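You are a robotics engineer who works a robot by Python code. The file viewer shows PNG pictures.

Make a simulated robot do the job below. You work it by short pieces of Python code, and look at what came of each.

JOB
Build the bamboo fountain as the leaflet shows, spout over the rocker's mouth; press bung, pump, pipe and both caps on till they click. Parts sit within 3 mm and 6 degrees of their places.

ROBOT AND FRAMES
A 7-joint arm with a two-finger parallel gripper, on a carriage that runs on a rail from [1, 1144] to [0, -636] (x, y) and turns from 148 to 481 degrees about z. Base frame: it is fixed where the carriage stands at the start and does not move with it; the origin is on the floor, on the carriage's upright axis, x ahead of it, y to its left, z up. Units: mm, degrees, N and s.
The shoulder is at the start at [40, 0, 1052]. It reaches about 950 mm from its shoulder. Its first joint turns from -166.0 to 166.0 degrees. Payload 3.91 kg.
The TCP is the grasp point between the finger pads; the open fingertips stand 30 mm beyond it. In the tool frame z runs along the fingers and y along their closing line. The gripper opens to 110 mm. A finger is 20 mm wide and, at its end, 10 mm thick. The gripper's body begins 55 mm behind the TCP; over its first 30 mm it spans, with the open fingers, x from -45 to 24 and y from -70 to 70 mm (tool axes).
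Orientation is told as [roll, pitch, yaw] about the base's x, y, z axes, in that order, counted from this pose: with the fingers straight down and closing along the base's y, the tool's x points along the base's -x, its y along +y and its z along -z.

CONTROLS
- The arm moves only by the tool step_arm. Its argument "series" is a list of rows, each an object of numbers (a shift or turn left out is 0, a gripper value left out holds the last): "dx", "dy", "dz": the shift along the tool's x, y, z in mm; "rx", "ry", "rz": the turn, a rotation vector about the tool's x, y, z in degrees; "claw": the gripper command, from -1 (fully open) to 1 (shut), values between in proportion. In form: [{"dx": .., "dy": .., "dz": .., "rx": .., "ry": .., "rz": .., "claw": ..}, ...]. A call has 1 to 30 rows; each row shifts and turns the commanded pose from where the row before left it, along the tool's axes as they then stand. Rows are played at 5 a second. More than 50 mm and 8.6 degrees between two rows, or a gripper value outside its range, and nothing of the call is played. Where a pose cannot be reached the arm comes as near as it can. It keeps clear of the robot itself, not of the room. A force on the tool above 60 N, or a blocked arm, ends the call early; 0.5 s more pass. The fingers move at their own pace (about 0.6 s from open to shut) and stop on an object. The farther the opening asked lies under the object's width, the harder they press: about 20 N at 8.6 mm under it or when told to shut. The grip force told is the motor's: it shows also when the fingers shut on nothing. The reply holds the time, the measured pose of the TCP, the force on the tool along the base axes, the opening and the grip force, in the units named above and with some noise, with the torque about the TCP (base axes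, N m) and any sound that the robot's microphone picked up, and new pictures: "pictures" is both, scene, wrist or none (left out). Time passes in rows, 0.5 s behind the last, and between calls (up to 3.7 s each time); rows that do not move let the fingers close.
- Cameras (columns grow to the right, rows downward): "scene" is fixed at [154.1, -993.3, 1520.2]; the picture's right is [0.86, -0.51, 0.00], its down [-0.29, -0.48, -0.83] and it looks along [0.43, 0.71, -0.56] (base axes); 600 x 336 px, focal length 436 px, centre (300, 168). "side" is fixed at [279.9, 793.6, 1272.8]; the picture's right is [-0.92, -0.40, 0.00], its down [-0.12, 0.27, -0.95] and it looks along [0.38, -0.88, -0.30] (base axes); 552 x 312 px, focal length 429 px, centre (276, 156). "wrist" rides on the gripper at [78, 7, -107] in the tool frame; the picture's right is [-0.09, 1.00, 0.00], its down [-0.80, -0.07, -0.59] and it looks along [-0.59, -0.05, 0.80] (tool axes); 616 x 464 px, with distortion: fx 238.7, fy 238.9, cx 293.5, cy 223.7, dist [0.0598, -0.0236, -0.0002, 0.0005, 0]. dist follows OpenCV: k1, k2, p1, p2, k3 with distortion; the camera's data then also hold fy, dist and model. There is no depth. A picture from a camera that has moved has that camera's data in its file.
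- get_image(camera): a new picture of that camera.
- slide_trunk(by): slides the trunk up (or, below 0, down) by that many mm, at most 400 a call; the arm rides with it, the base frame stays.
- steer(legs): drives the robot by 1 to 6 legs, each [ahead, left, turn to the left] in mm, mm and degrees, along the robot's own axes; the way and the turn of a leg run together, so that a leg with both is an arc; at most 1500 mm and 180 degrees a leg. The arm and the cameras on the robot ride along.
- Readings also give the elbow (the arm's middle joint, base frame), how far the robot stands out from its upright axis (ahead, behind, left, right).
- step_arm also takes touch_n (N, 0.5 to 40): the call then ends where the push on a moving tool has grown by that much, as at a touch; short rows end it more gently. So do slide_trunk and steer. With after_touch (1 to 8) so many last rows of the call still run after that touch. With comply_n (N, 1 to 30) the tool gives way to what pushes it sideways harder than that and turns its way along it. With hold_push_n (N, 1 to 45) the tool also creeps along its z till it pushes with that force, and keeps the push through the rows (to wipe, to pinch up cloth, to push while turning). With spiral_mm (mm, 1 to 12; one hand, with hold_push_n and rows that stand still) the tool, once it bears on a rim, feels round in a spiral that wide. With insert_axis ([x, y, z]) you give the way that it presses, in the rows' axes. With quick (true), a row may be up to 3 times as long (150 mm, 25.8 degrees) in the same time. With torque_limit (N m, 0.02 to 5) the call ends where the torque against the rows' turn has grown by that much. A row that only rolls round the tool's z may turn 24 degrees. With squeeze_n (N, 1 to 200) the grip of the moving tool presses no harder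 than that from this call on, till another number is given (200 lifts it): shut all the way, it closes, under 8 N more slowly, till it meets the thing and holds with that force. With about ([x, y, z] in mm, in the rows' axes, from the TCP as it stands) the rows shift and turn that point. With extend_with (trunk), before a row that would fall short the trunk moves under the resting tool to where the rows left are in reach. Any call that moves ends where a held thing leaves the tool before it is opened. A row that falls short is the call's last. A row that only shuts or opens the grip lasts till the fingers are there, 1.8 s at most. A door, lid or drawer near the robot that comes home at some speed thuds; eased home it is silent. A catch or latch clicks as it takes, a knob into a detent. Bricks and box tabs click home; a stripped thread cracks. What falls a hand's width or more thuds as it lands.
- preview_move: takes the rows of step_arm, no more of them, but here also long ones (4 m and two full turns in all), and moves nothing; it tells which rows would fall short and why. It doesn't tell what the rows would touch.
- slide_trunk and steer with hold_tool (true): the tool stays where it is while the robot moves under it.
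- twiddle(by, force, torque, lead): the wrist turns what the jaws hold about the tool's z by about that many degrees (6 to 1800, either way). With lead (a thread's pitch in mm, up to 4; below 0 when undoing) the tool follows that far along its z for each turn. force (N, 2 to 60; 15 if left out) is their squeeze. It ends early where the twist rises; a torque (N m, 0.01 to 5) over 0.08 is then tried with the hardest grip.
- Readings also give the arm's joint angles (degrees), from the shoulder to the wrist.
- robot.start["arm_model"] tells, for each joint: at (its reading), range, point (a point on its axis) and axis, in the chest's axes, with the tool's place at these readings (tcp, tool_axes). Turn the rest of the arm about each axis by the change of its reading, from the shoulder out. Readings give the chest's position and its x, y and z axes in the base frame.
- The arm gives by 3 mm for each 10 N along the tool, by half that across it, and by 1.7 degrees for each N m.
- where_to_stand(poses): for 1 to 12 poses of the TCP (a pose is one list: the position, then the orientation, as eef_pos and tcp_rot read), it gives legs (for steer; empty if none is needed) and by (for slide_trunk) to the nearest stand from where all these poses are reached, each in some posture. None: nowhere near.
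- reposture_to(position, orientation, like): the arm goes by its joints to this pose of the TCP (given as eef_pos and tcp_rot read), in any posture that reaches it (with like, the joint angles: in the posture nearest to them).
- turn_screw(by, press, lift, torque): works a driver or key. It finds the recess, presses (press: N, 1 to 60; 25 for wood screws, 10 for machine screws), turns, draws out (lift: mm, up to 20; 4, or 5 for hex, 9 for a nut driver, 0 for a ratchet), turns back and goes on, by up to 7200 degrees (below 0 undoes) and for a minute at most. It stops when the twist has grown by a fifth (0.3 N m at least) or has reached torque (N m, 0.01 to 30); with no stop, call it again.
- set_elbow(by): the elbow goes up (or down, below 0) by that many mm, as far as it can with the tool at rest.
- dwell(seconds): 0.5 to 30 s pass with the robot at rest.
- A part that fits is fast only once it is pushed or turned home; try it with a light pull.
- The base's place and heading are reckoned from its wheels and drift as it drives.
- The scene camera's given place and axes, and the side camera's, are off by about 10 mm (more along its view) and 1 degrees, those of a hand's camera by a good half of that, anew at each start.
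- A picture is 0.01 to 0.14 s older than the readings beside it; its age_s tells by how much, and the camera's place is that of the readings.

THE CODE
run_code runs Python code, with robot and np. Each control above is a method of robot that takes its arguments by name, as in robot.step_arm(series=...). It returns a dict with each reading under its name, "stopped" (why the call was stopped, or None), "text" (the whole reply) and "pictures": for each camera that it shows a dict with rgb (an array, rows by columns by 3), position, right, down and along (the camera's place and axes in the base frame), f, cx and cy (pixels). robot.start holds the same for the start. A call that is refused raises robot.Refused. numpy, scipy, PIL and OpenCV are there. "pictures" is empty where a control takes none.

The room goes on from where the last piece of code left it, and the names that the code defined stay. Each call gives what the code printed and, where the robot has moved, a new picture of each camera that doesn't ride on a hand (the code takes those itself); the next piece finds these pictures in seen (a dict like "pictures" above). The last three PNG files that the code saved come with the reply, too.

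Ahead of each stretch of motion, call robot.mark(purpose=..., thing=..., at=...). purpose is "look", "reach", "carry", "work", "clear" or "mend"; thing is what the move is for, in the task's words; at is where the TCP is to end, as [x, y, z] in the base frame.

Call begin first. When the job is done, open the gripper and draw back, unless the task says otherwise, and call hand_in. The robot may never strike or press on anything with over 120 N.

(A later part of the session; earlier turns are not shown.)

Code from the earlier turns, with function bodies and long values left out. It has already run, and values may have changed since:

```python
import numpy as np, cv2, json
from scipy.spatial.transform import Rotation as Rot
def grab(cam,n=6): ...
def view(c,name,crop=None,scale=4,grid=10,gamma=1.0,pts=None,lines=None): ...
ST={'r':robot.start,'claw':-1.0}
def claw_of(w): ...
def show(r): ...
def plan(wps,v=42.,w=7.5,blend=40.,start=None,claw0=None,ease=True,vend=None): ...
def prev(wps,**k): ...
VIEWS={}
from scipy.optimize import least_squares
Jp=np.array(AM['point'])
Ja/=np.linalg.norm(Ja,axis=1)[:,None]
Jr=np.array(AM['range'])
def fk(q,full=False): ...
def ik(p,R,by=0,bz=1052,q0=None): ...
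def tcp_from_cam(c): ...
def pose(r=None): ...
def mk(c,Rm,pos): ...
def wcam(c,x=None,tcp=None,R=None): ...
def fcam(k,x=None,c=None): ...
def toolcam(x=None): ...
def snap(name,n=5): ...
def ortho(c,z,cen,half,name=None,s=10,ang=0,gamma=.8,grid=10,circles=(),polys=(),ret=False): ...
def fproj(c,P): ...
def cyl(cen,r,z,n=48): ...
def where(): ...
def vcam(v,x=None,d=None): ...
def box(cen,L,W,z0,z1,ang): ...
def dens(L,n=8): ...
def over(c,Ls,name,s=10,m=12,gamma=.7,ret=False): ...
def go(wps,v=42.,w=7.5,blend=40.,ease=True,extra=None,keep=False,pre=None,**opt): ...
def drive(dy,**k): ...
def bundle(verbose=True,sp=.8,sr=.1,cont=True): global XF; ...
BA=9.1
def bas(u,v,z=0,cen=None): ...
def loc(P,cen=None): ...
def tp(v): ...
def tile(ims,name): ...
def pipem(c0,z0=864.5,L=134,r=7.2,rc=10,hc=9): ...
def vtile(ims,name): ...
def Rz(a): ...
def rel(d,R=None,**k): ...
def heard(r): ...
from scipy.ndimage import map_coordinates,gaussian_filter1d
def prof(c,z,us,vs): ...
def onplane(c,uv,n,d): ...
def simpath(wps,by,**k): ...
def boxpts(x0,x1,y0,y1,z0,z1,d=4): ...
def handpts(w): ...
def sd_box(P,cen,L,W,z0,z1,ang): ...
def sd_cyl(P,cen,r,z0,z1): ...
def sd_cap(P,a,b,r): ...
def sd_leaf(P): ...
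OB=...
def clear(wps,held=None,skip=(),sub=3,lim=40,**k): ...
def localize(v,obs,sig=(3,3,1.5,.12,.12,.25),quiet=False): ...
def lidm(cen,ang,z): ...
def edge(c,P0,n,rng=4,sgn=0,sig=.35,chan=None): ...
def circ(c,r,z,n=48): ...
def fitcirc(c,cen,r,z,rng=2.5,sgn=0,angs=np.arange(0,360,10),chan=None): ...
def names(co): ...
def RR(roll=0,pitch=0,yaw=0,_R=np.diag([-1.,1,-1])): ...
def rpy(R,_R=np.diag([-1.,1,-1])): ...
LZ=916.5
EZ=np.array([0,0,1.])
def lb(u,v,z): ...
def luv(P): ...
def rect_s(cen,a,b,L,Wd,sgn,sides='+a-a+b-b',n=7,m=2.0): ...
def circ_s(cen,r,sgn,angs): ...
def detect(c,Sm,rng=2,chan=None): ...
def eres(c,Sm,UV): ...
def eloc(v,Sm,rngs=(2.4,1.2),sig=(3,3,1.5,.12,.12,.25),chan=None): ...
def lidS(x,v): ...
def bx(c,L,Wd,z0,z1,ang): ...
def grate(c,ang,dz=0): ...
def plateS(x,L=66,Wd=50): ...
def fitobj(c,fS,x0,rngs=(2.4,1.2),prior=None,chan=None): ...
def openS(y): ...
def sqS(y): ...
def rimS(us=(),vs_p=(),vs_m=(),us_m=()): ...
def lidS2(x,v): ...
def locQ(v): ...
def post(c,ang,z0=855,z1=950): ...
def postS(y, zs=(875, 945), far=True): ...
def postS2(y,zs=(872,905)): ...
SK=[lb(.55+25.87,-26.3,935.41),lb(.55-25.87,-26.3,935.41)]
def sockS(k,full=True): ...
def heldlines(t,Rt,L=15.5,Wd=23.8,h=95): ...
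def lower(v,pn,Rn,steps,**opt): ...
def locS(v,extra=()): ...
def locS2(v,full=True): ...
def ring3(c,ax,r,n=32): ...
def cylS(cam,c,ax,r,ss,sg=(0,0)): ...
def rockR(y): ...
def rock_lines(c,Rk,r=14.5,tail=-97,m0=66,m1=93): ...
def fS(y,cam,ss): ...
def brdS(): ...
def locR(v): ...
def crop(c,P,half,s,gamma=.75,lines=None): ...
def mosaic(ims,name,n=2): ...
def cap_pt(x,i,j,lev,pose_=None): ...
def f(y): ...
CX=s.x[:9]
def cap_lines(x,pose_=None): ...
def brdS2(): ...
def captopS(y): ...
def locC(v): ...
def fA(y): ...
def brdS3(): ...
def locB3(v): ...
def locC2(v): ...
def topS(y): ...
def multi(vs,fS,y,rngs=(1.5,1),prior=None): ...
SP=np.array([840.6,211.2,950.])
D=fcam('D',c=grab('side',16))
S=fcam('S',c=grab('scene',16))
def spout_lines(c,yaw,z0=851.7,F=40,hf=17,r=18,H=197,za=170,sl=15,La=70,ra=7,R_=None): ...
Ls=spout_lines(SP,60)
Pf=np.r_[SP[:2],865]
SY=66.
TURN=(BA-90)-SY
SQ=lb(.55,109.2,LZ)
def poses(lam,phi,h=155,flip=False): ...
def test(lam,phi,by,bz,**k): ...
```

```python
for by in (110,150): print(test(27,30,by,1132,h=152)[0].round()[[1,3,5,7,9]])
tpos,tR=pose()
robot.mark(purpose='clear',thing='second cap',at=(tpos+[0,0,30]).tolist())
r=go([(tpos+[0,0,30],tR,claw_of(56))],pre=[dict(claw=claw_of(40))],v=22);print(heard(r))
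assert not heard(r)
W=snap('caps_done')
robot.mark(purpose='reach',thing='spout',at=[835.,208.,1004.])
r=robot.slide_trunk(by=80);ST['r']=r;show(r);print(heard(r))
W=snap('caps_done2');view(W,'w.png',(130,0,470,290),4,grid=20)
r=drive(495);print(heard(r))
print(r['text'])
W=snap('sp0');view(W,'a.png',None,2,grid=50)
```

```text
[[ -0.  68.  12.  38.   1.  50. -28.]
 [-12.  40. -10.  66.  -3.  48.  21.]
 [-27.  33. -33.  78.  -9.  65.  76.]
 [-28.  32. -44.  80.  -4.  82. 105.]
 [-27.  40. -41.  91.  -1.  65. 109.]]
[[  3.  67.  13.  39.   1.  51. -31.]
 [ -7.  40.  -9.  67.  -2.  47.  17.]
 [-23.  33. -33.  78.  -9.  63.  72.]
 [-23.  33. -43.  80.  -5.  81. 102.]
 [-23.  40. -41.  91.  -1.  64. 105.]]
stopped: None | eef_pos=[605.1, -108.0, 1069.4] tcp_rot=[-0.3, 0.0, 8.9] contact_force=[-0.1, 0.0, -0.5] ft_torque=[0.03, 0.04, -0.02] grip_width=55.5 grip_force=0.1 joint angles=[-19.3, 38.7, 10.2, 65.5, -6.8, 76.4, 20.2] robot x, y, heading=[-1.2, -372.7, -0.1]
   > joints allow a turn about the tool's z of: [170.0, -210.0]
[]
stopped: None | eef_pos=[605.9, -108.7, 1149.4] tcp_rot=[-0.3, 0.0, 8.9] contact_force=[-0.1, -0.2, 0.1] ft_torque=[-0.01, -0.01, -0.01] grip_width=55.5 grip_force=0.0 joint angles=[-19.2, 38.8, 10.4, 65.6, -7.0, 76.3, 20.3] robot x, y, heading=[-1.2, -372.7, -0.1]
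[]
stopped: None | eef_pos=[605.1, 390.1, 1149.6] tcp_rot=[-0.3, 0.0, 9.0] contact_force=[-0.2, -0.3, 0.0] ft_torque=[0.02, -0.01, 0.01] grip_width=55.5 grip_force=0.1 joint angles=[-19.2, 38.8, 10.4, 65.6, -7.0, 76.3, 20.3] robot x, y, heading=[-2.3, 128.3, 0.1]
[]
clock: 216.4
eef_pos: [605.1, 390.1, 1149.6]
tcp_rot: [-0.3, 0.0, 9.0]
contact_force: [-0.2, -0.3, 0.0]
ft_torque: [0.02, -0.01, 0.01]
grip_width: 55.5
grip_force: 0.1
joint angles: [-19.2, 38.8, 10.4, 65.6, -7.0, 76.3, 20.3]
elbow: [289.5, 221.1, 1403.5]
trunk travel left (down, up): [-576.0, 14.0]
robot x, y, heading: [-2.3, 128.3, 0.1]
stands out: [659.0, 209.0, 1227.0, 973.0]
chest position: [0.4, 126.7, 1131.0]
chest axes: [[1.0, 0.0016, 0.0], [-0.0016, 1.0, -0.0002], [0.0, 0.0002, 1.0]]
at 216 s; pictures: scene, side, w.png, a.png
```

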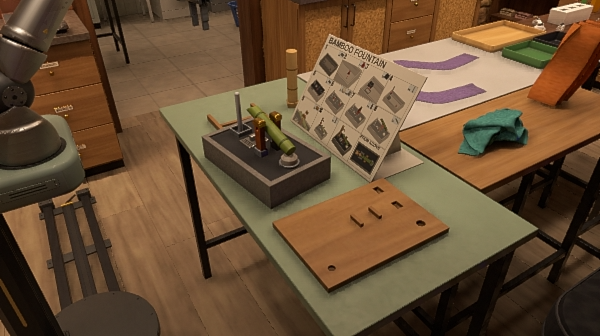

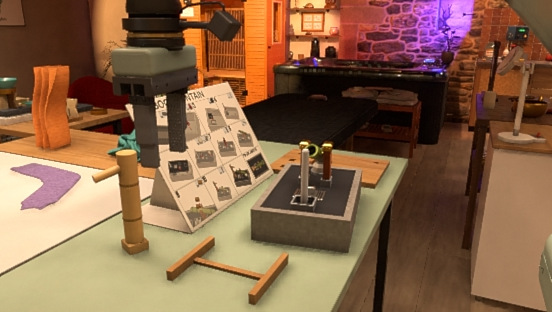

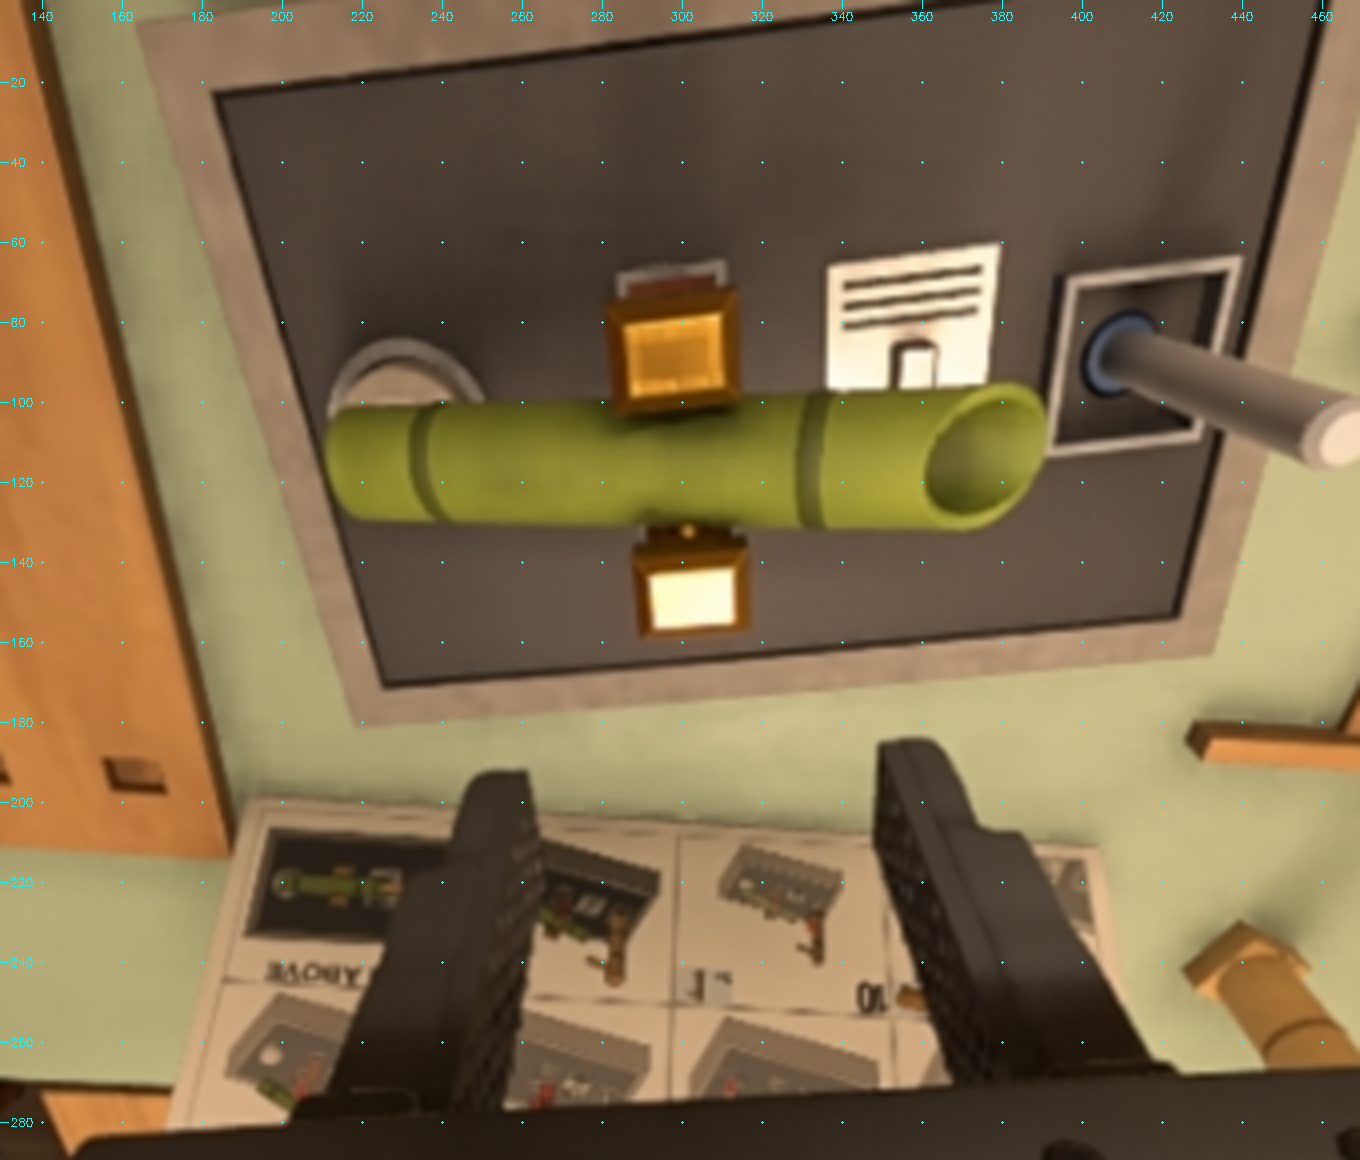

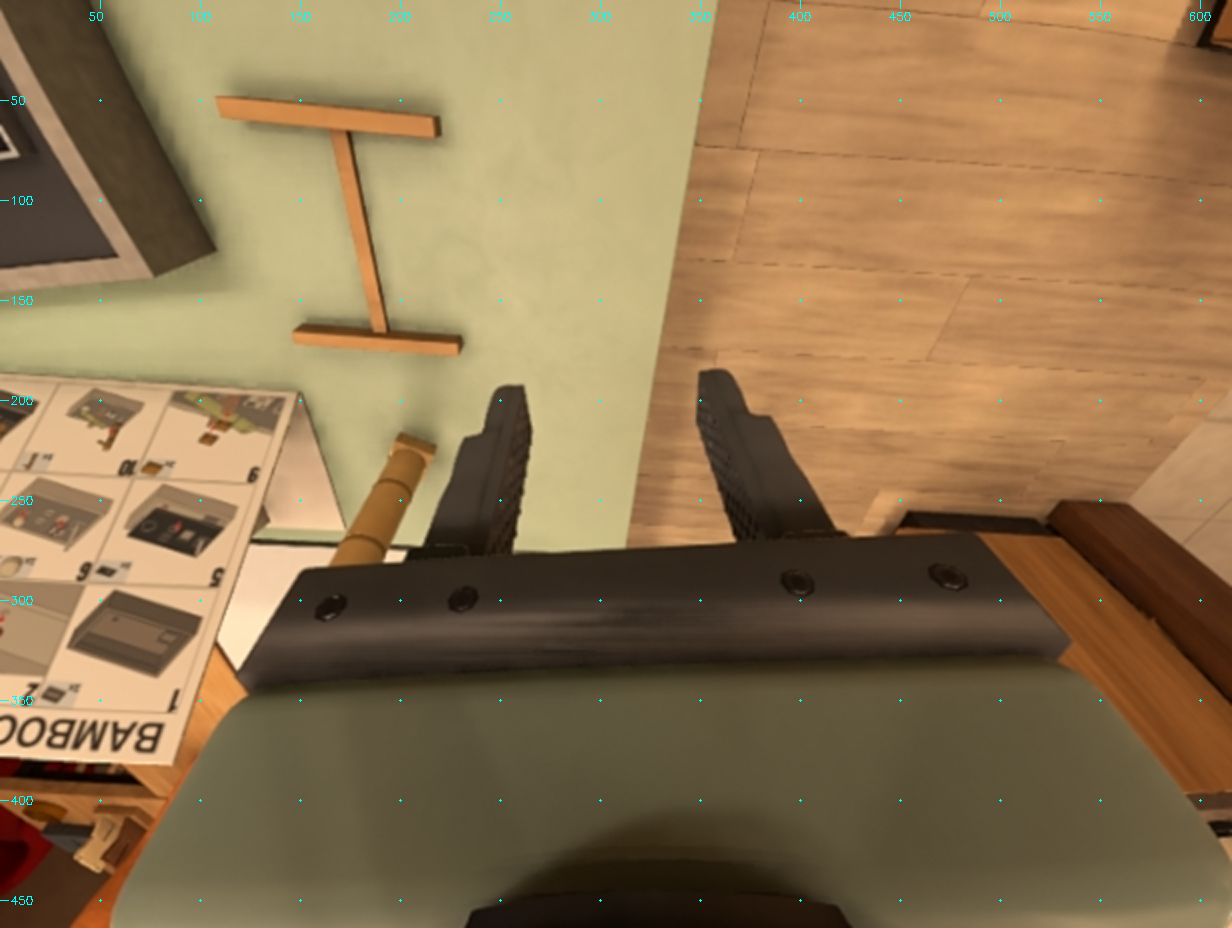

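```python
full=rimS(np.r_[-70:-10:10,35:80:10],np.arange(-135,135,12),np.arange(-135,60,12),np.r_[-75:-35:10,35:80:10])
W=eloc('caps_done2',full);locC2('caps_done')
def sqS2(y):
    c=lb(y[0],y[1],930.97);R_=Rz(BA+y[2]);return rect_s(c,R_[:,0],R_[:,1],46.63,46.63,-1,'+a-a-b',m=4)+rect_s(c,R_[:,0],R_[:,1],41.16,41.16,1,'+a-a-b',m=4)
for v in ('caps_done2','capB4','capB2','grate4'):
    print(v);fitobj(vcam(v),sqS2,[.55,109.3,0],rngs=(1.5,1))
def ptop(y): return circ_s(lb(y[0],y[1],y[2]),5.27,-1,np.arange(0,360,20))
yp=multi(['caps_done2','grate2'],ptop,[.3,110.5,1041],rngs=(2,1))
multi(['caps_done2','caps_done','capB4'],topS,[-26,-25.6,1021,0,20.3,13])
multi(['caps_done2','caps_done'],topS,[26,-25.2,1021,0,20.3,13],prior=lambda y:[(y[4]-20.3)/.2])
D=fcam('D',c=grab('side',16));view(D,'b.png',(290,125,345,215),14,gamma=.7,lines=[fproj(D,l) for l in cap_lines(CX,[*lb(-26,-25.6,0)[:2],BA+90,1005.6])[:3]+cap_lines(CX,[*lb(26.1,-25.3,0)[:2],BA+90,1005.6])[:3]])
LAM,PHI=27,30
Rsp=RR(0,-LAM,PHI);fw=Rz(PHI)[:,0]
GS=np.r_[SP[:2],851.7+153]-6*fw
HS=GS-Rsp[:,2]*78
aY=Rz(66)@np.array([np.cos(np.radians(15)),0,-np.sin(np.radians(15))]);a0=np.r_[SP[:2],1023]
OB['spout']=lambda P:sd_cyl(P,SP,18,851.7,1048.7);OB['sparm']=lambda P:sd_cap(P,a0,a0+62*aY,7)
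wps=[(HS+[-25,22,30],RR(0,-24,27),claw_of(56)),(HS,Rsp,claw_of(56))]
clear(wps+[(GS,Rsp,claw_of(54))],blend=40,lim=60);clear([(GS,Rsp,claw_of(36))],start=(GS+[0,0,.1],Rsp),claw0=claw_of(54))
prev(wps+[(GS,Rsp)])
```

```text
caps_done2 offset [ 1.03  0.53 -1.24 -0.   -0.09 -0.04] sd [0.5  0.51 0.17 0.1  0.12 0.05] n 56 rms px 0.1
caps_done offset [ 0.86  0.11 -0.26 -0.03 -0.04 -0.07] sd [0.35 0.39 0.29 0.11 0.11 0.07] n 29 rms px 0.08
caps_done2
fit [  0.34 109.2    0.2 ] sd [0.07 0.11 0.29] rms 0.17 n 42
capB4
fit [  0.68 109.45   0.09] sd [0.07 0.1  0.27] rms 0.15 n 41
capB2
fit [  0.68 109.37   0.14] sd [0.07 0.09 0.28] rms 0.14 n 41
grate4
fit [  0.57 109.16  -0.01] sd [0.03 0.04 0.13] rms 0.08 n 42
['caps_done2', 'grate2'] [   0.17  109.79 1038.97] sd [0.05 0.09 0.36] 1.16
['caps_done2', 'caps_done', 'capB4'] [ -25.89  -25.75 1020.37    0.36   20.28   13.42] sd [0.06 0.04 0.16 0.31 0.08 0.07] 0.19
['caps_done2', 'caps_done'] [  26.69  -25.52 1020.     -0.51   20.42   13.6 ] sd [0.29 0.06 0.64 0.47 0.12 0.12] 0.14
11 rows; clearances: [(('fing', 'spout'), (8.6, 9)), (('body', 'spout'), (10.7, 11)), (('fing', 'sparm'), (14.9, 11)), (('body', 'sparm'), (34.4, 11)), (('body', 'leaflet'), (38.7, 11)), (('fing', 'leaflet'), (51.7, 11))]
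2 rows; clearances: [(('fing', 'spout'), (0.0, 2)), (('fing', 'sparm'), (8.5, 2)), (('body', 'spout'), (10.7, 1)), (('body', 'sparm'), (34.4, 2)), (('body', 'leaflet'), (38.7, 1))]
11 rows
every row is in reach
at 216 s; pictures: scene, side, b.png
```

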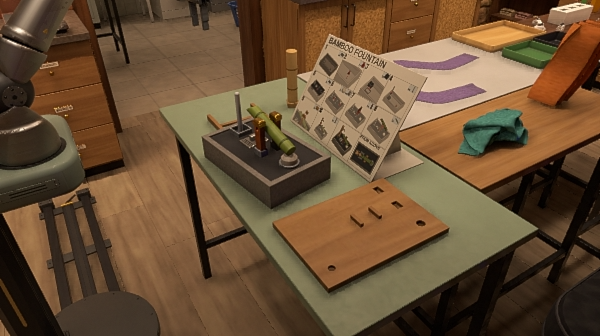

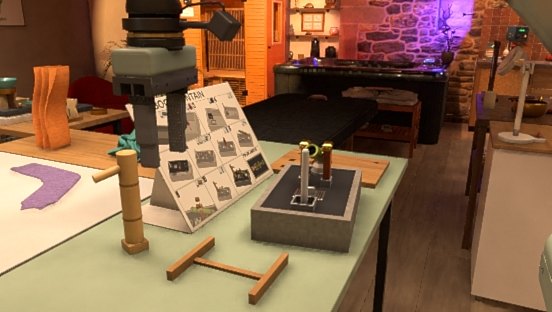

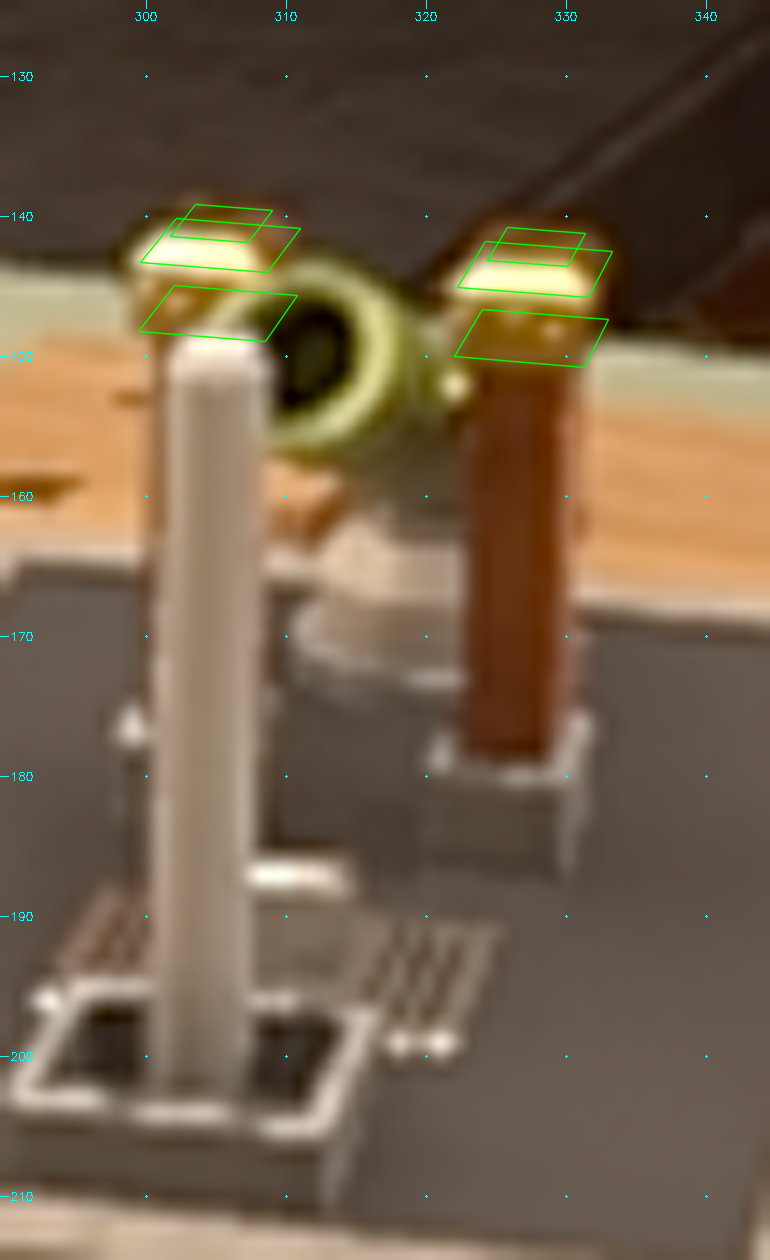

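```python
r=go(wps,blend=40,v=42);print(heard(r))
W=snap('sp1');print(tp('sp1')[0],rpy(tp('sp1')[1]))
Ls=spout_lines(SP,66,za=171.5,La=62)
view(W,'w.png',None,2,grid=50)
view(W,'a.png',(240,0,390,250),5,grid=10,lines=[fproj(W,l) for l in Ls])
```

```text
stopped: None | eef_pos=[804.5, 189.6, 1074.0] tcp_rot=[0.1, -27.1, 29.4] contact_force=[0.7, -1.3, -0.2] ft_torque=[-0.02, 0.02, 0.01] grip_width=55.5 grip_force=0.1 joint angles=[7.3, 54.9, 19.3, 53.0, -3.8, 49.4, -26.9] robot x, y, heading=[-2.3, 128.8, 0.1]
   > joints allow a turn about the tool's z of: [220.0, -160.0]
[]
[ 804.88  189.44 1074.97] [  0.07 -26.98  29.69]
at 219 s; pictures: scene, side, w.png, a.png
```

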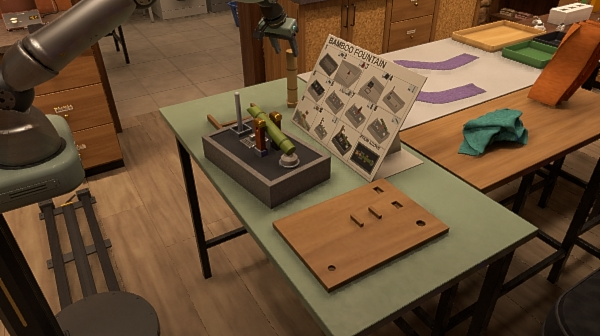

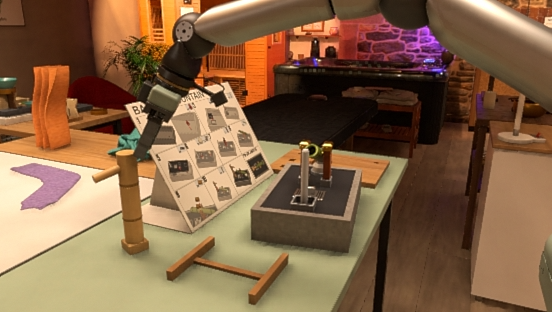

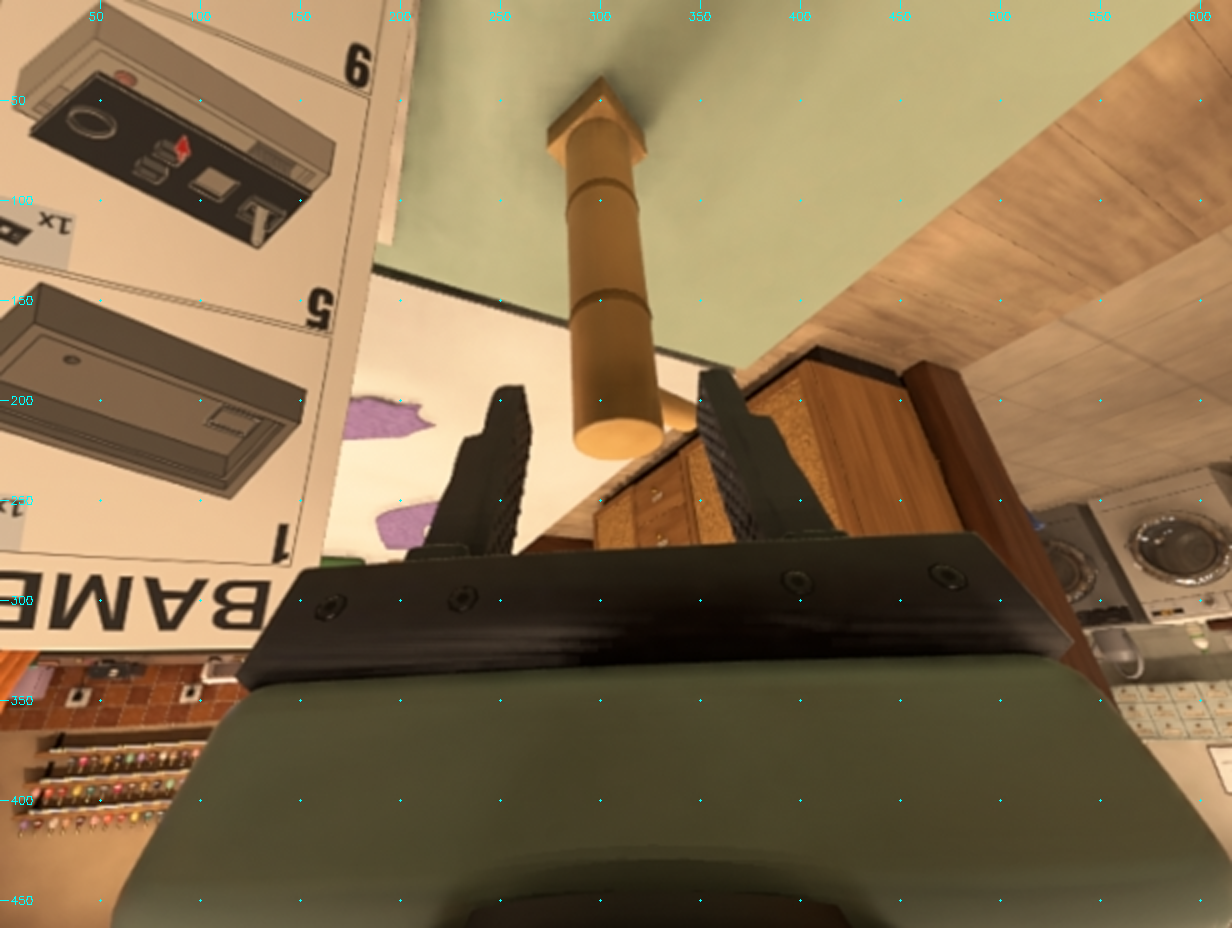

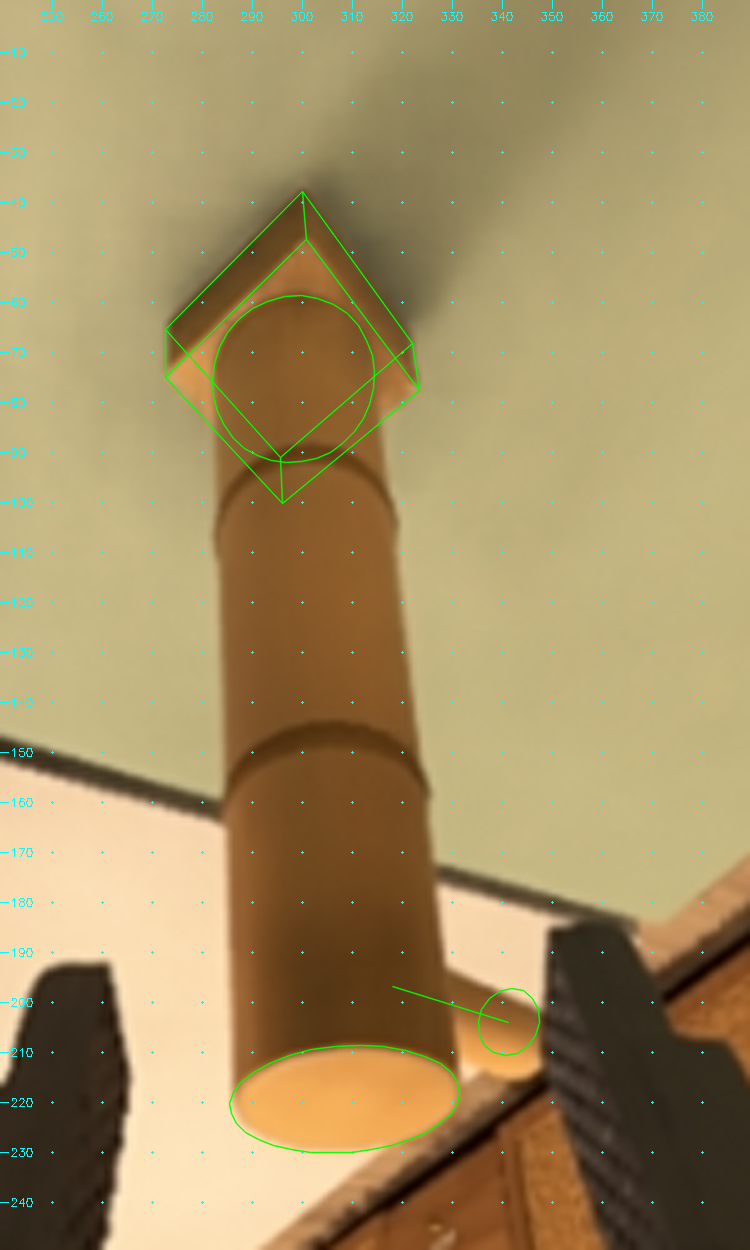

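```python
def spS(cam,o,R_,F=40,hf=17,r=18,H=197,top=True,zs=(25,35,45,55,70,85,100,115,135,150),bot=True):
    """edge samples of the spout with foot-bottom centre o and frame R_"""
    ex,ey,ez=R_.T;cp=np.array(cam['position']);Sm=[]
    for n_,t_ in ((ex,ey),(-ex,ey),(ey,ex),(-ey,ex)):
        if (cp-o)@n_>F/2+15:
            for t in np.linspace(-16,16,7):
                Sm.append((o+n_*F/2+t_*t+ez*hf,n_,-1,t_))
                if bot: Sm.append((o+n_*F/2+t_*t,n_,1,t_))
    Sm+=cylS(cam,o,ez,r,zs,(1,1))
    if top:
        d=cp-o;a0=np.arctan2(d@ey,d@ex)
        for a in a0+np.radians(np.arange(-70,71,14)):
            n_=np.cos(a)*ex+np.sin(a)*ey;Sm.append((o+n_*r+ez*H,n_,-1,np.cross(ez,n_)))
    return Sm
W=vcam('sp1')
fS=lambda y:spS(W,np.array([y[0],y[1],851.7]),Rz(y[2]),y[3],y[4],y[5],y[6])
ys=fitobj(W,fS,[840.6,211.2,66,40,17,18,197],rngs=(2,1),prior=lambda y:[(y[3]-40)/.2,(y[4]-17)/1.],chan=(.2,.8,0))
UV=detect(W,[s[:3] for s in fS(ys)],1,(.2,.8,0))
view(W,'a.png',(262,30,335,110),14,grid=10,lines=[fproj(W,l) for l in spout_lines(ys[:2],ys[2],F=ys[3],hf=ys[4],r=ys[5],H=ys[6])],pts=UV[np.isfinite(UV[:,0])])
view(W,'b.png',(262,30,335,110),14,grid=10)
```

```text
fit [839.67 210.94  65.44  39.97  17.53  17.72 197.71] sd [0.17 0.1  0.37 0.2  0.34 0.08 0.15] rms 0.28 n 59
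at 219 s; pictures: a.png, b.png
```

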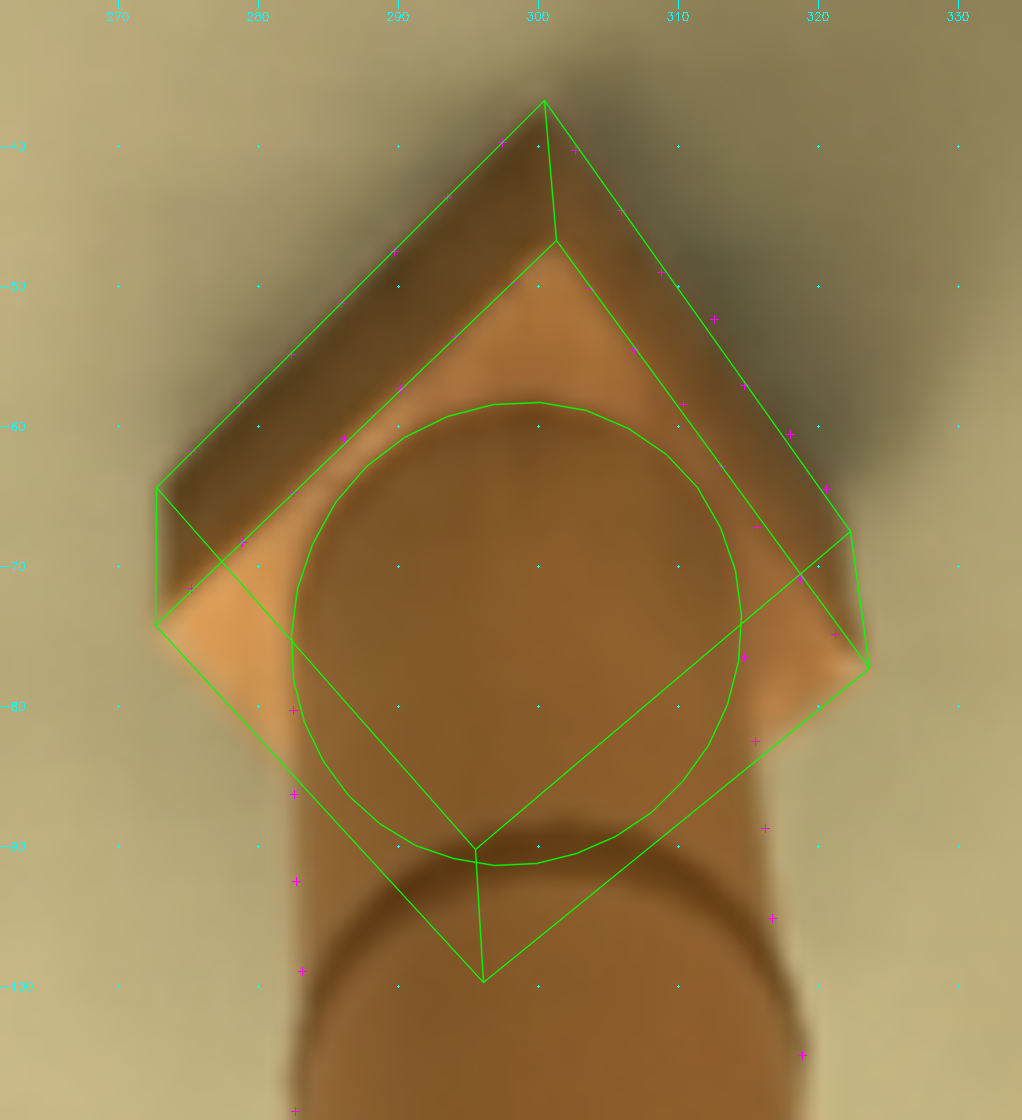

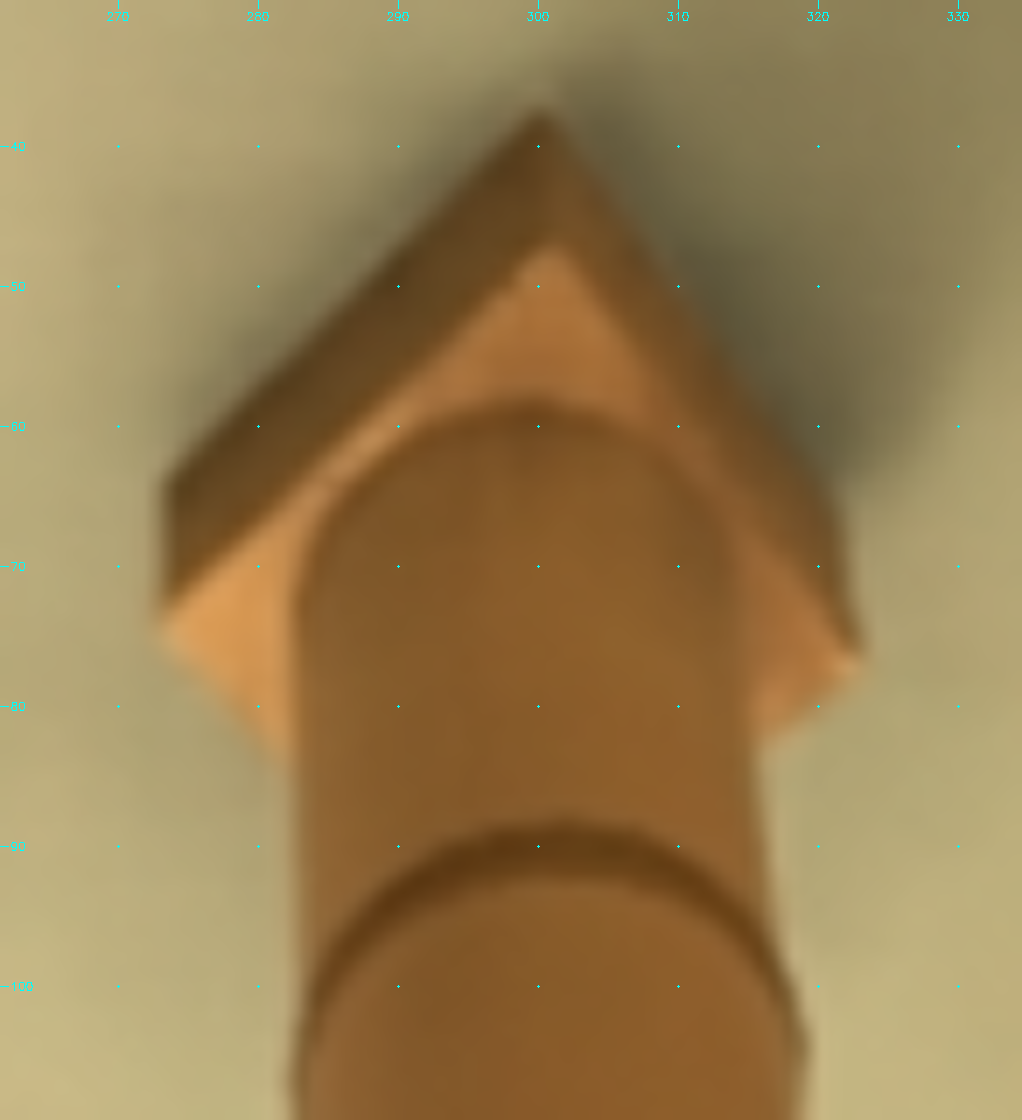

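```python
GS=np.r_[ys[:2],851.7+154]-6*fw
ST['cmd']=tp('sp1')
r=go([(GS,Rsp,claw_of(52))],keep=True,v=24,extra=[dict(claw=1.0)])
print(heard(r))
W=snap('sp2');tpos,tR=tp('sp2');print(tpos,rpy(tR),GS)
view(W,'a.png',(230,0,390,280),5,grid=10,lines=[fproj(W,l) for l in spout_lines(ys[:2],ys[2],F=ys[3],hf=ys[4],r=ys[5],H=ys[6])])
```

```text
stopped: None | eef_pos=[833.7, 209.3, 1005.8] tcp_rot=[-0.2, -27.3, 30.2] contact_force=[-0.7, 0.6, 1.6] ft_torque=[0.03, 0.05, 0.0] grip_width=34.9 grip_force=20.7 joint angles=[3.8, 65.4, 18.2, 43.1, -4.8, 48.3, -27.3] robot x, y, heading=[-2.3, 128.8, 0.1]
   > joints allow a turn about the tool's z of: [220.0, -160.0]
[]
[ 834.96  208.68 1006.29] [ -0.29 -27.22  30.29] [ 834.47  207.94 1005.7 ]
at 220 s; pictures: scene, side, a.png
```

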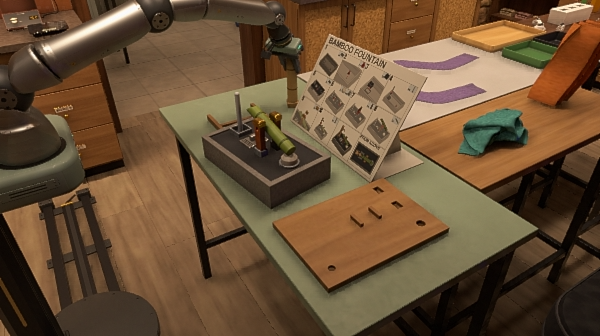

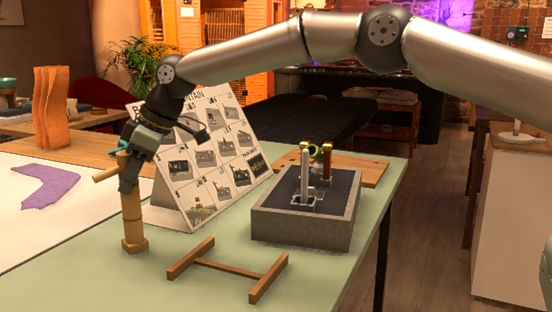

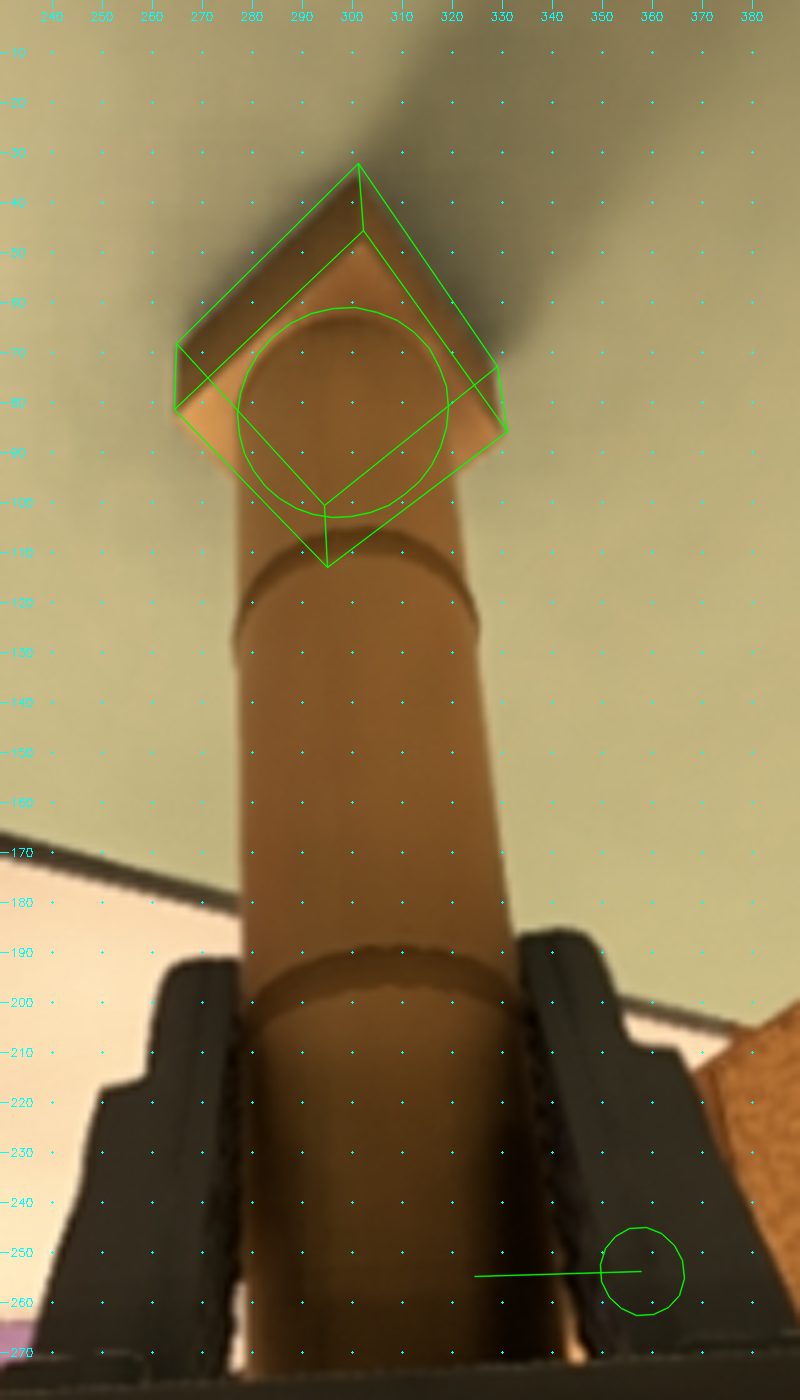

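```python
def ringS(cam,o,R_,r,h,sg,span=60):
    ex,ey,ez=R_.T;d=np.array(cam['position'])-o;a0=np.arctan2(d@ey,d@ex);Sm=[]
    for a in a0+np.radians(np.arange(-span,span+1,15)):
        n_=np.cos(a)*ex+np.sin(a)*ey;Sm.append((o+n_*r+ez*h,ez,sg,np.cross(ez,n_)))
    return Sm
def spAll(cam,o,R_,m,top,bot=True):
    F,hf,r,H,h1,h2,w=m
    Sm=spS(cam,o,R_,F,hf,r,H,top,zs=(28,38,48,75,85,95,105,113),bot=bot)
    for h in (h1,h2): Sm+=ringS(cam,o,R_,r+.3,h-w,-1)+ringS(cam,o,R_,r+.3,h+w,1)
    return Sm+[(p_,np.cross(t_,R_[:,2]),1,t_) for p_,_,_,t_ in ringS(cam,o,R_,r,hf,1,45)]
c1,c2=vcam('sp1'),vcam('sp2');CH=(.2,.8,0)
def geo(y):
    m=y[:7];return spAll(c1,np.r_[y[7:9],851.7],Rz(y[9]),m,True),spAll(c2,y[10:13],Rot.from_euler('xyz',y[13:16],degrees=True).as_matrix(),m,False)
y=np.r_[40,17.5,17.7,197.7,62,133,2.2,839.7,210.9,65.4,841,211.6,852,0,0,65.4]
# rough ring heights
for cam,o in ((c1,np.r_[839.7,210.9,851.7]),(c2,np.r_[841,211.6,852])):
    d=np.array(cam['position'])-o;d[2]=0;d/=np.linalg.norm(d);hs=np.arange(30,160,.25);uv=fproj(cam,o+d*18+hs[:,None]*EZ);g=map_coordinates(cam['rgb'][...,1].astype(float),[uv[:,1],uv[:,0]],order=1);g-=gaussian_filter1d(g,30)
    hh=[hs[(hs>a)&(hs<b)][np.argmin(gaussian_filter1d(g,4)[(hs>a)&(hs<b)])] for a,b in ((40,90),(110,150))];print(hh)
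y[4:6]=hh
for rng in (2.2,1.5,1):
    G1,G2=geo(y);U1=detect(c1,[s[:3] for s in G1],rng,CH);U2=detect(c2,[s[:3] for s in G2],rng,CH)
    def f(y):
        G1,G2=geo(y);return np.r_[eres(c1,G1,U1)/.3,eres(c2,G2,U2)/.3,y[13:15]/.15,(y[0]-40)/.2,(y[12]-852)/1.5]
    s=least_squares(f,y,loss='soft_l1');y=s.x
print(y,np.sqrt(np.diag(np.linalg.inv(s.jac.T@s.jac))),np.std(s.fun))
SM=y[:7].copy();s_t=tR.T@(y[10:13]-tpos);sR_t=tR.T@Rot.from_euler('xyz',y[13:16],degrees=True).as_matrix();print(s_t,y[10:13]-tpos)
view(c2,'a.png',(250,20,350,210),7,grid=10,lines=[fproj(c2,tpos+(s_t+l@sR_t.T)@tR.T) for l in spout_lines((0,0),0,0,F=SM[0],hf=SM[1],r=SM[2],H=SM[3])[:7]],pts=U2[np.isfinite(U2[:,0])])
```

```text
[np.float64(67.75), np.float64(137.75)]
[np.float64(67.0), np.float64(137.0)]
[ 39.92  17.57  17.73 197.77  68.41 138.58   2.72 839.6  210.9   65.48 840.68 211.1  852.15  -0.26   0.04  65.28] [0.15 0.2  0.06 0.13 0.21 0.17 0.05 0.13 0.08 0.36 0.21 0.13 0.41 0.09 0.11 0.29] 0.6971246377467747
[ 65.03  -0.08 139.9 ] [   5.72    2.42 -154.14]
at 220 s; pictures: a.png
```

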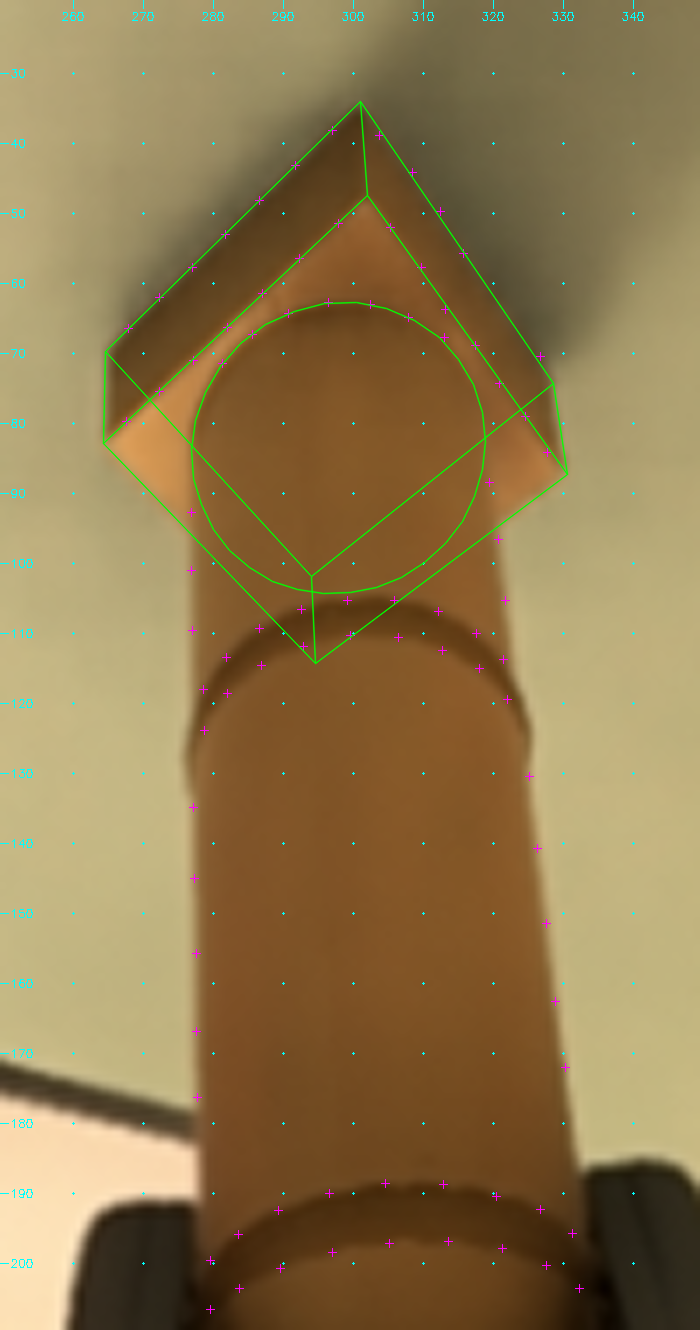

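```python
Rf=Rz(BA-90)@sR_t.T;print(rpy(Rf))
QS=lb(.5,109.4,LZ)-Rf@s_t
hov=QS+[0,0,1041-LZ+15]
turn=rpy(Rf)[2]-rpy(tR)[2];print(turn,QS,hov)
for k in ('spout','sparm'): OB.pop(k)
OB['capOnA']=lambda P:sd_box(P,SK[0],21.2,29.4,1004,1021,BA)
helds=s_t+np.vstack([boxpts(-20,20,-20,20,0,17.5,6)]+[circ((0,0),18,z,12) for z in np.arange(25,199,15)]+[ring3(np.array([s,0,172-s*.27]),np.array([1.,0,-.27]),7,8) for s in np.arange(20,68,8)])@sR_t.T
wps=[(tpos+[-5,0,50],Rz(-3)@tR),(np.array([755,180,1160.]),Rz(turn*.33)@tR),(np.array([635,90,1222.]),Rz(turn*.74)@tR),(hov+[6,5,12],Rz(2)@Rf),(hov,Rf)]
clear(wps,held=helds,skip=('table',),blend=45,lim=70,v=40,w=7.5)
Q_=[];q=np.array(ST['r']['joint angles'],float)
for p_,R_,_ in plan(wps+[(QS,Rf)],blend=45): q,e=ik(p_,R_,128,1131,q0=q);Q_.append(np.r_[q,e])
print(np.array(Q_).round()[::3])
prev(wps,blend=45,v=40)
robot.mark(purpose='carry',thing='spout',at=QS.tolist())
r=go(wps,v=40,blend=45)
print(heard(r))
W=snap('sp3');view(W,'w.png',None,2,grid=50);print(tp('sp3')[0],rpy(tp('sp3')[1]))
```

```text
[  -0.03  -27.1  -116.  ]
-146.29873848570946 [ 560.15   26.22 1070.66] [ 560.15   26.22 1210.16]
23 rows; clearances: [(('held', 'pipe'), (16.0, 23)), (('body', 'leaflet'), (42.6, 1)), (('held', 'rocker'), (43.1, 23)), (('held', 'leaflet'), (55.8, 5)), (('fing', 'leaflet'), (62.5, 1))]
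[[  3.  64.  18.  43.  -5.  49. -26.   0.]
 [  0.  52.  10.  55.  -5.  46.  -6.   0.]
 [ -8.  42.  -2.  64.  -8.  48.  20.   0.]
 [-15.  37. -13.  69. -11.  54.  43.   0.]
 [-20.  34. -21.  72. -13.  62.  63.   0.]
 [-22.  32. -27.  73. -13.  72.  79.   0.]
 [-23.  31. -32.  75. -12.  80.  95.   0.]
 [-22.  31. -36.  81.  -9.  81. 107.   0.]
 [-22.  37. -34.  90.  -6.  67. 111.   0.]]
23 rows
every row is in reach
stopped: None | eef_pos=[559.0, 26.5, 1210.0] tcp_rot=[-0.1, -27.0, -115.9] contact_force=[0.1, 0.0, -1.3] ft_torque=[0.02, -0.03, 0.0] grip_width=34.9 grip_force=20.2 joint angles=[-22.1, 30.4, -36.6, 79.1, -8.5, 82.8, 105.9] robot x, y, heading=[-2.3, 128.8, 0.1]
   > joints allow a turn about the tool's z of: [110.0, -300.0]
[]
[ 559.4    25.24 1210.71] [  -0.21  -26.89 -115.8 ]
at 225 s; pictures: scene, side, w.png
```

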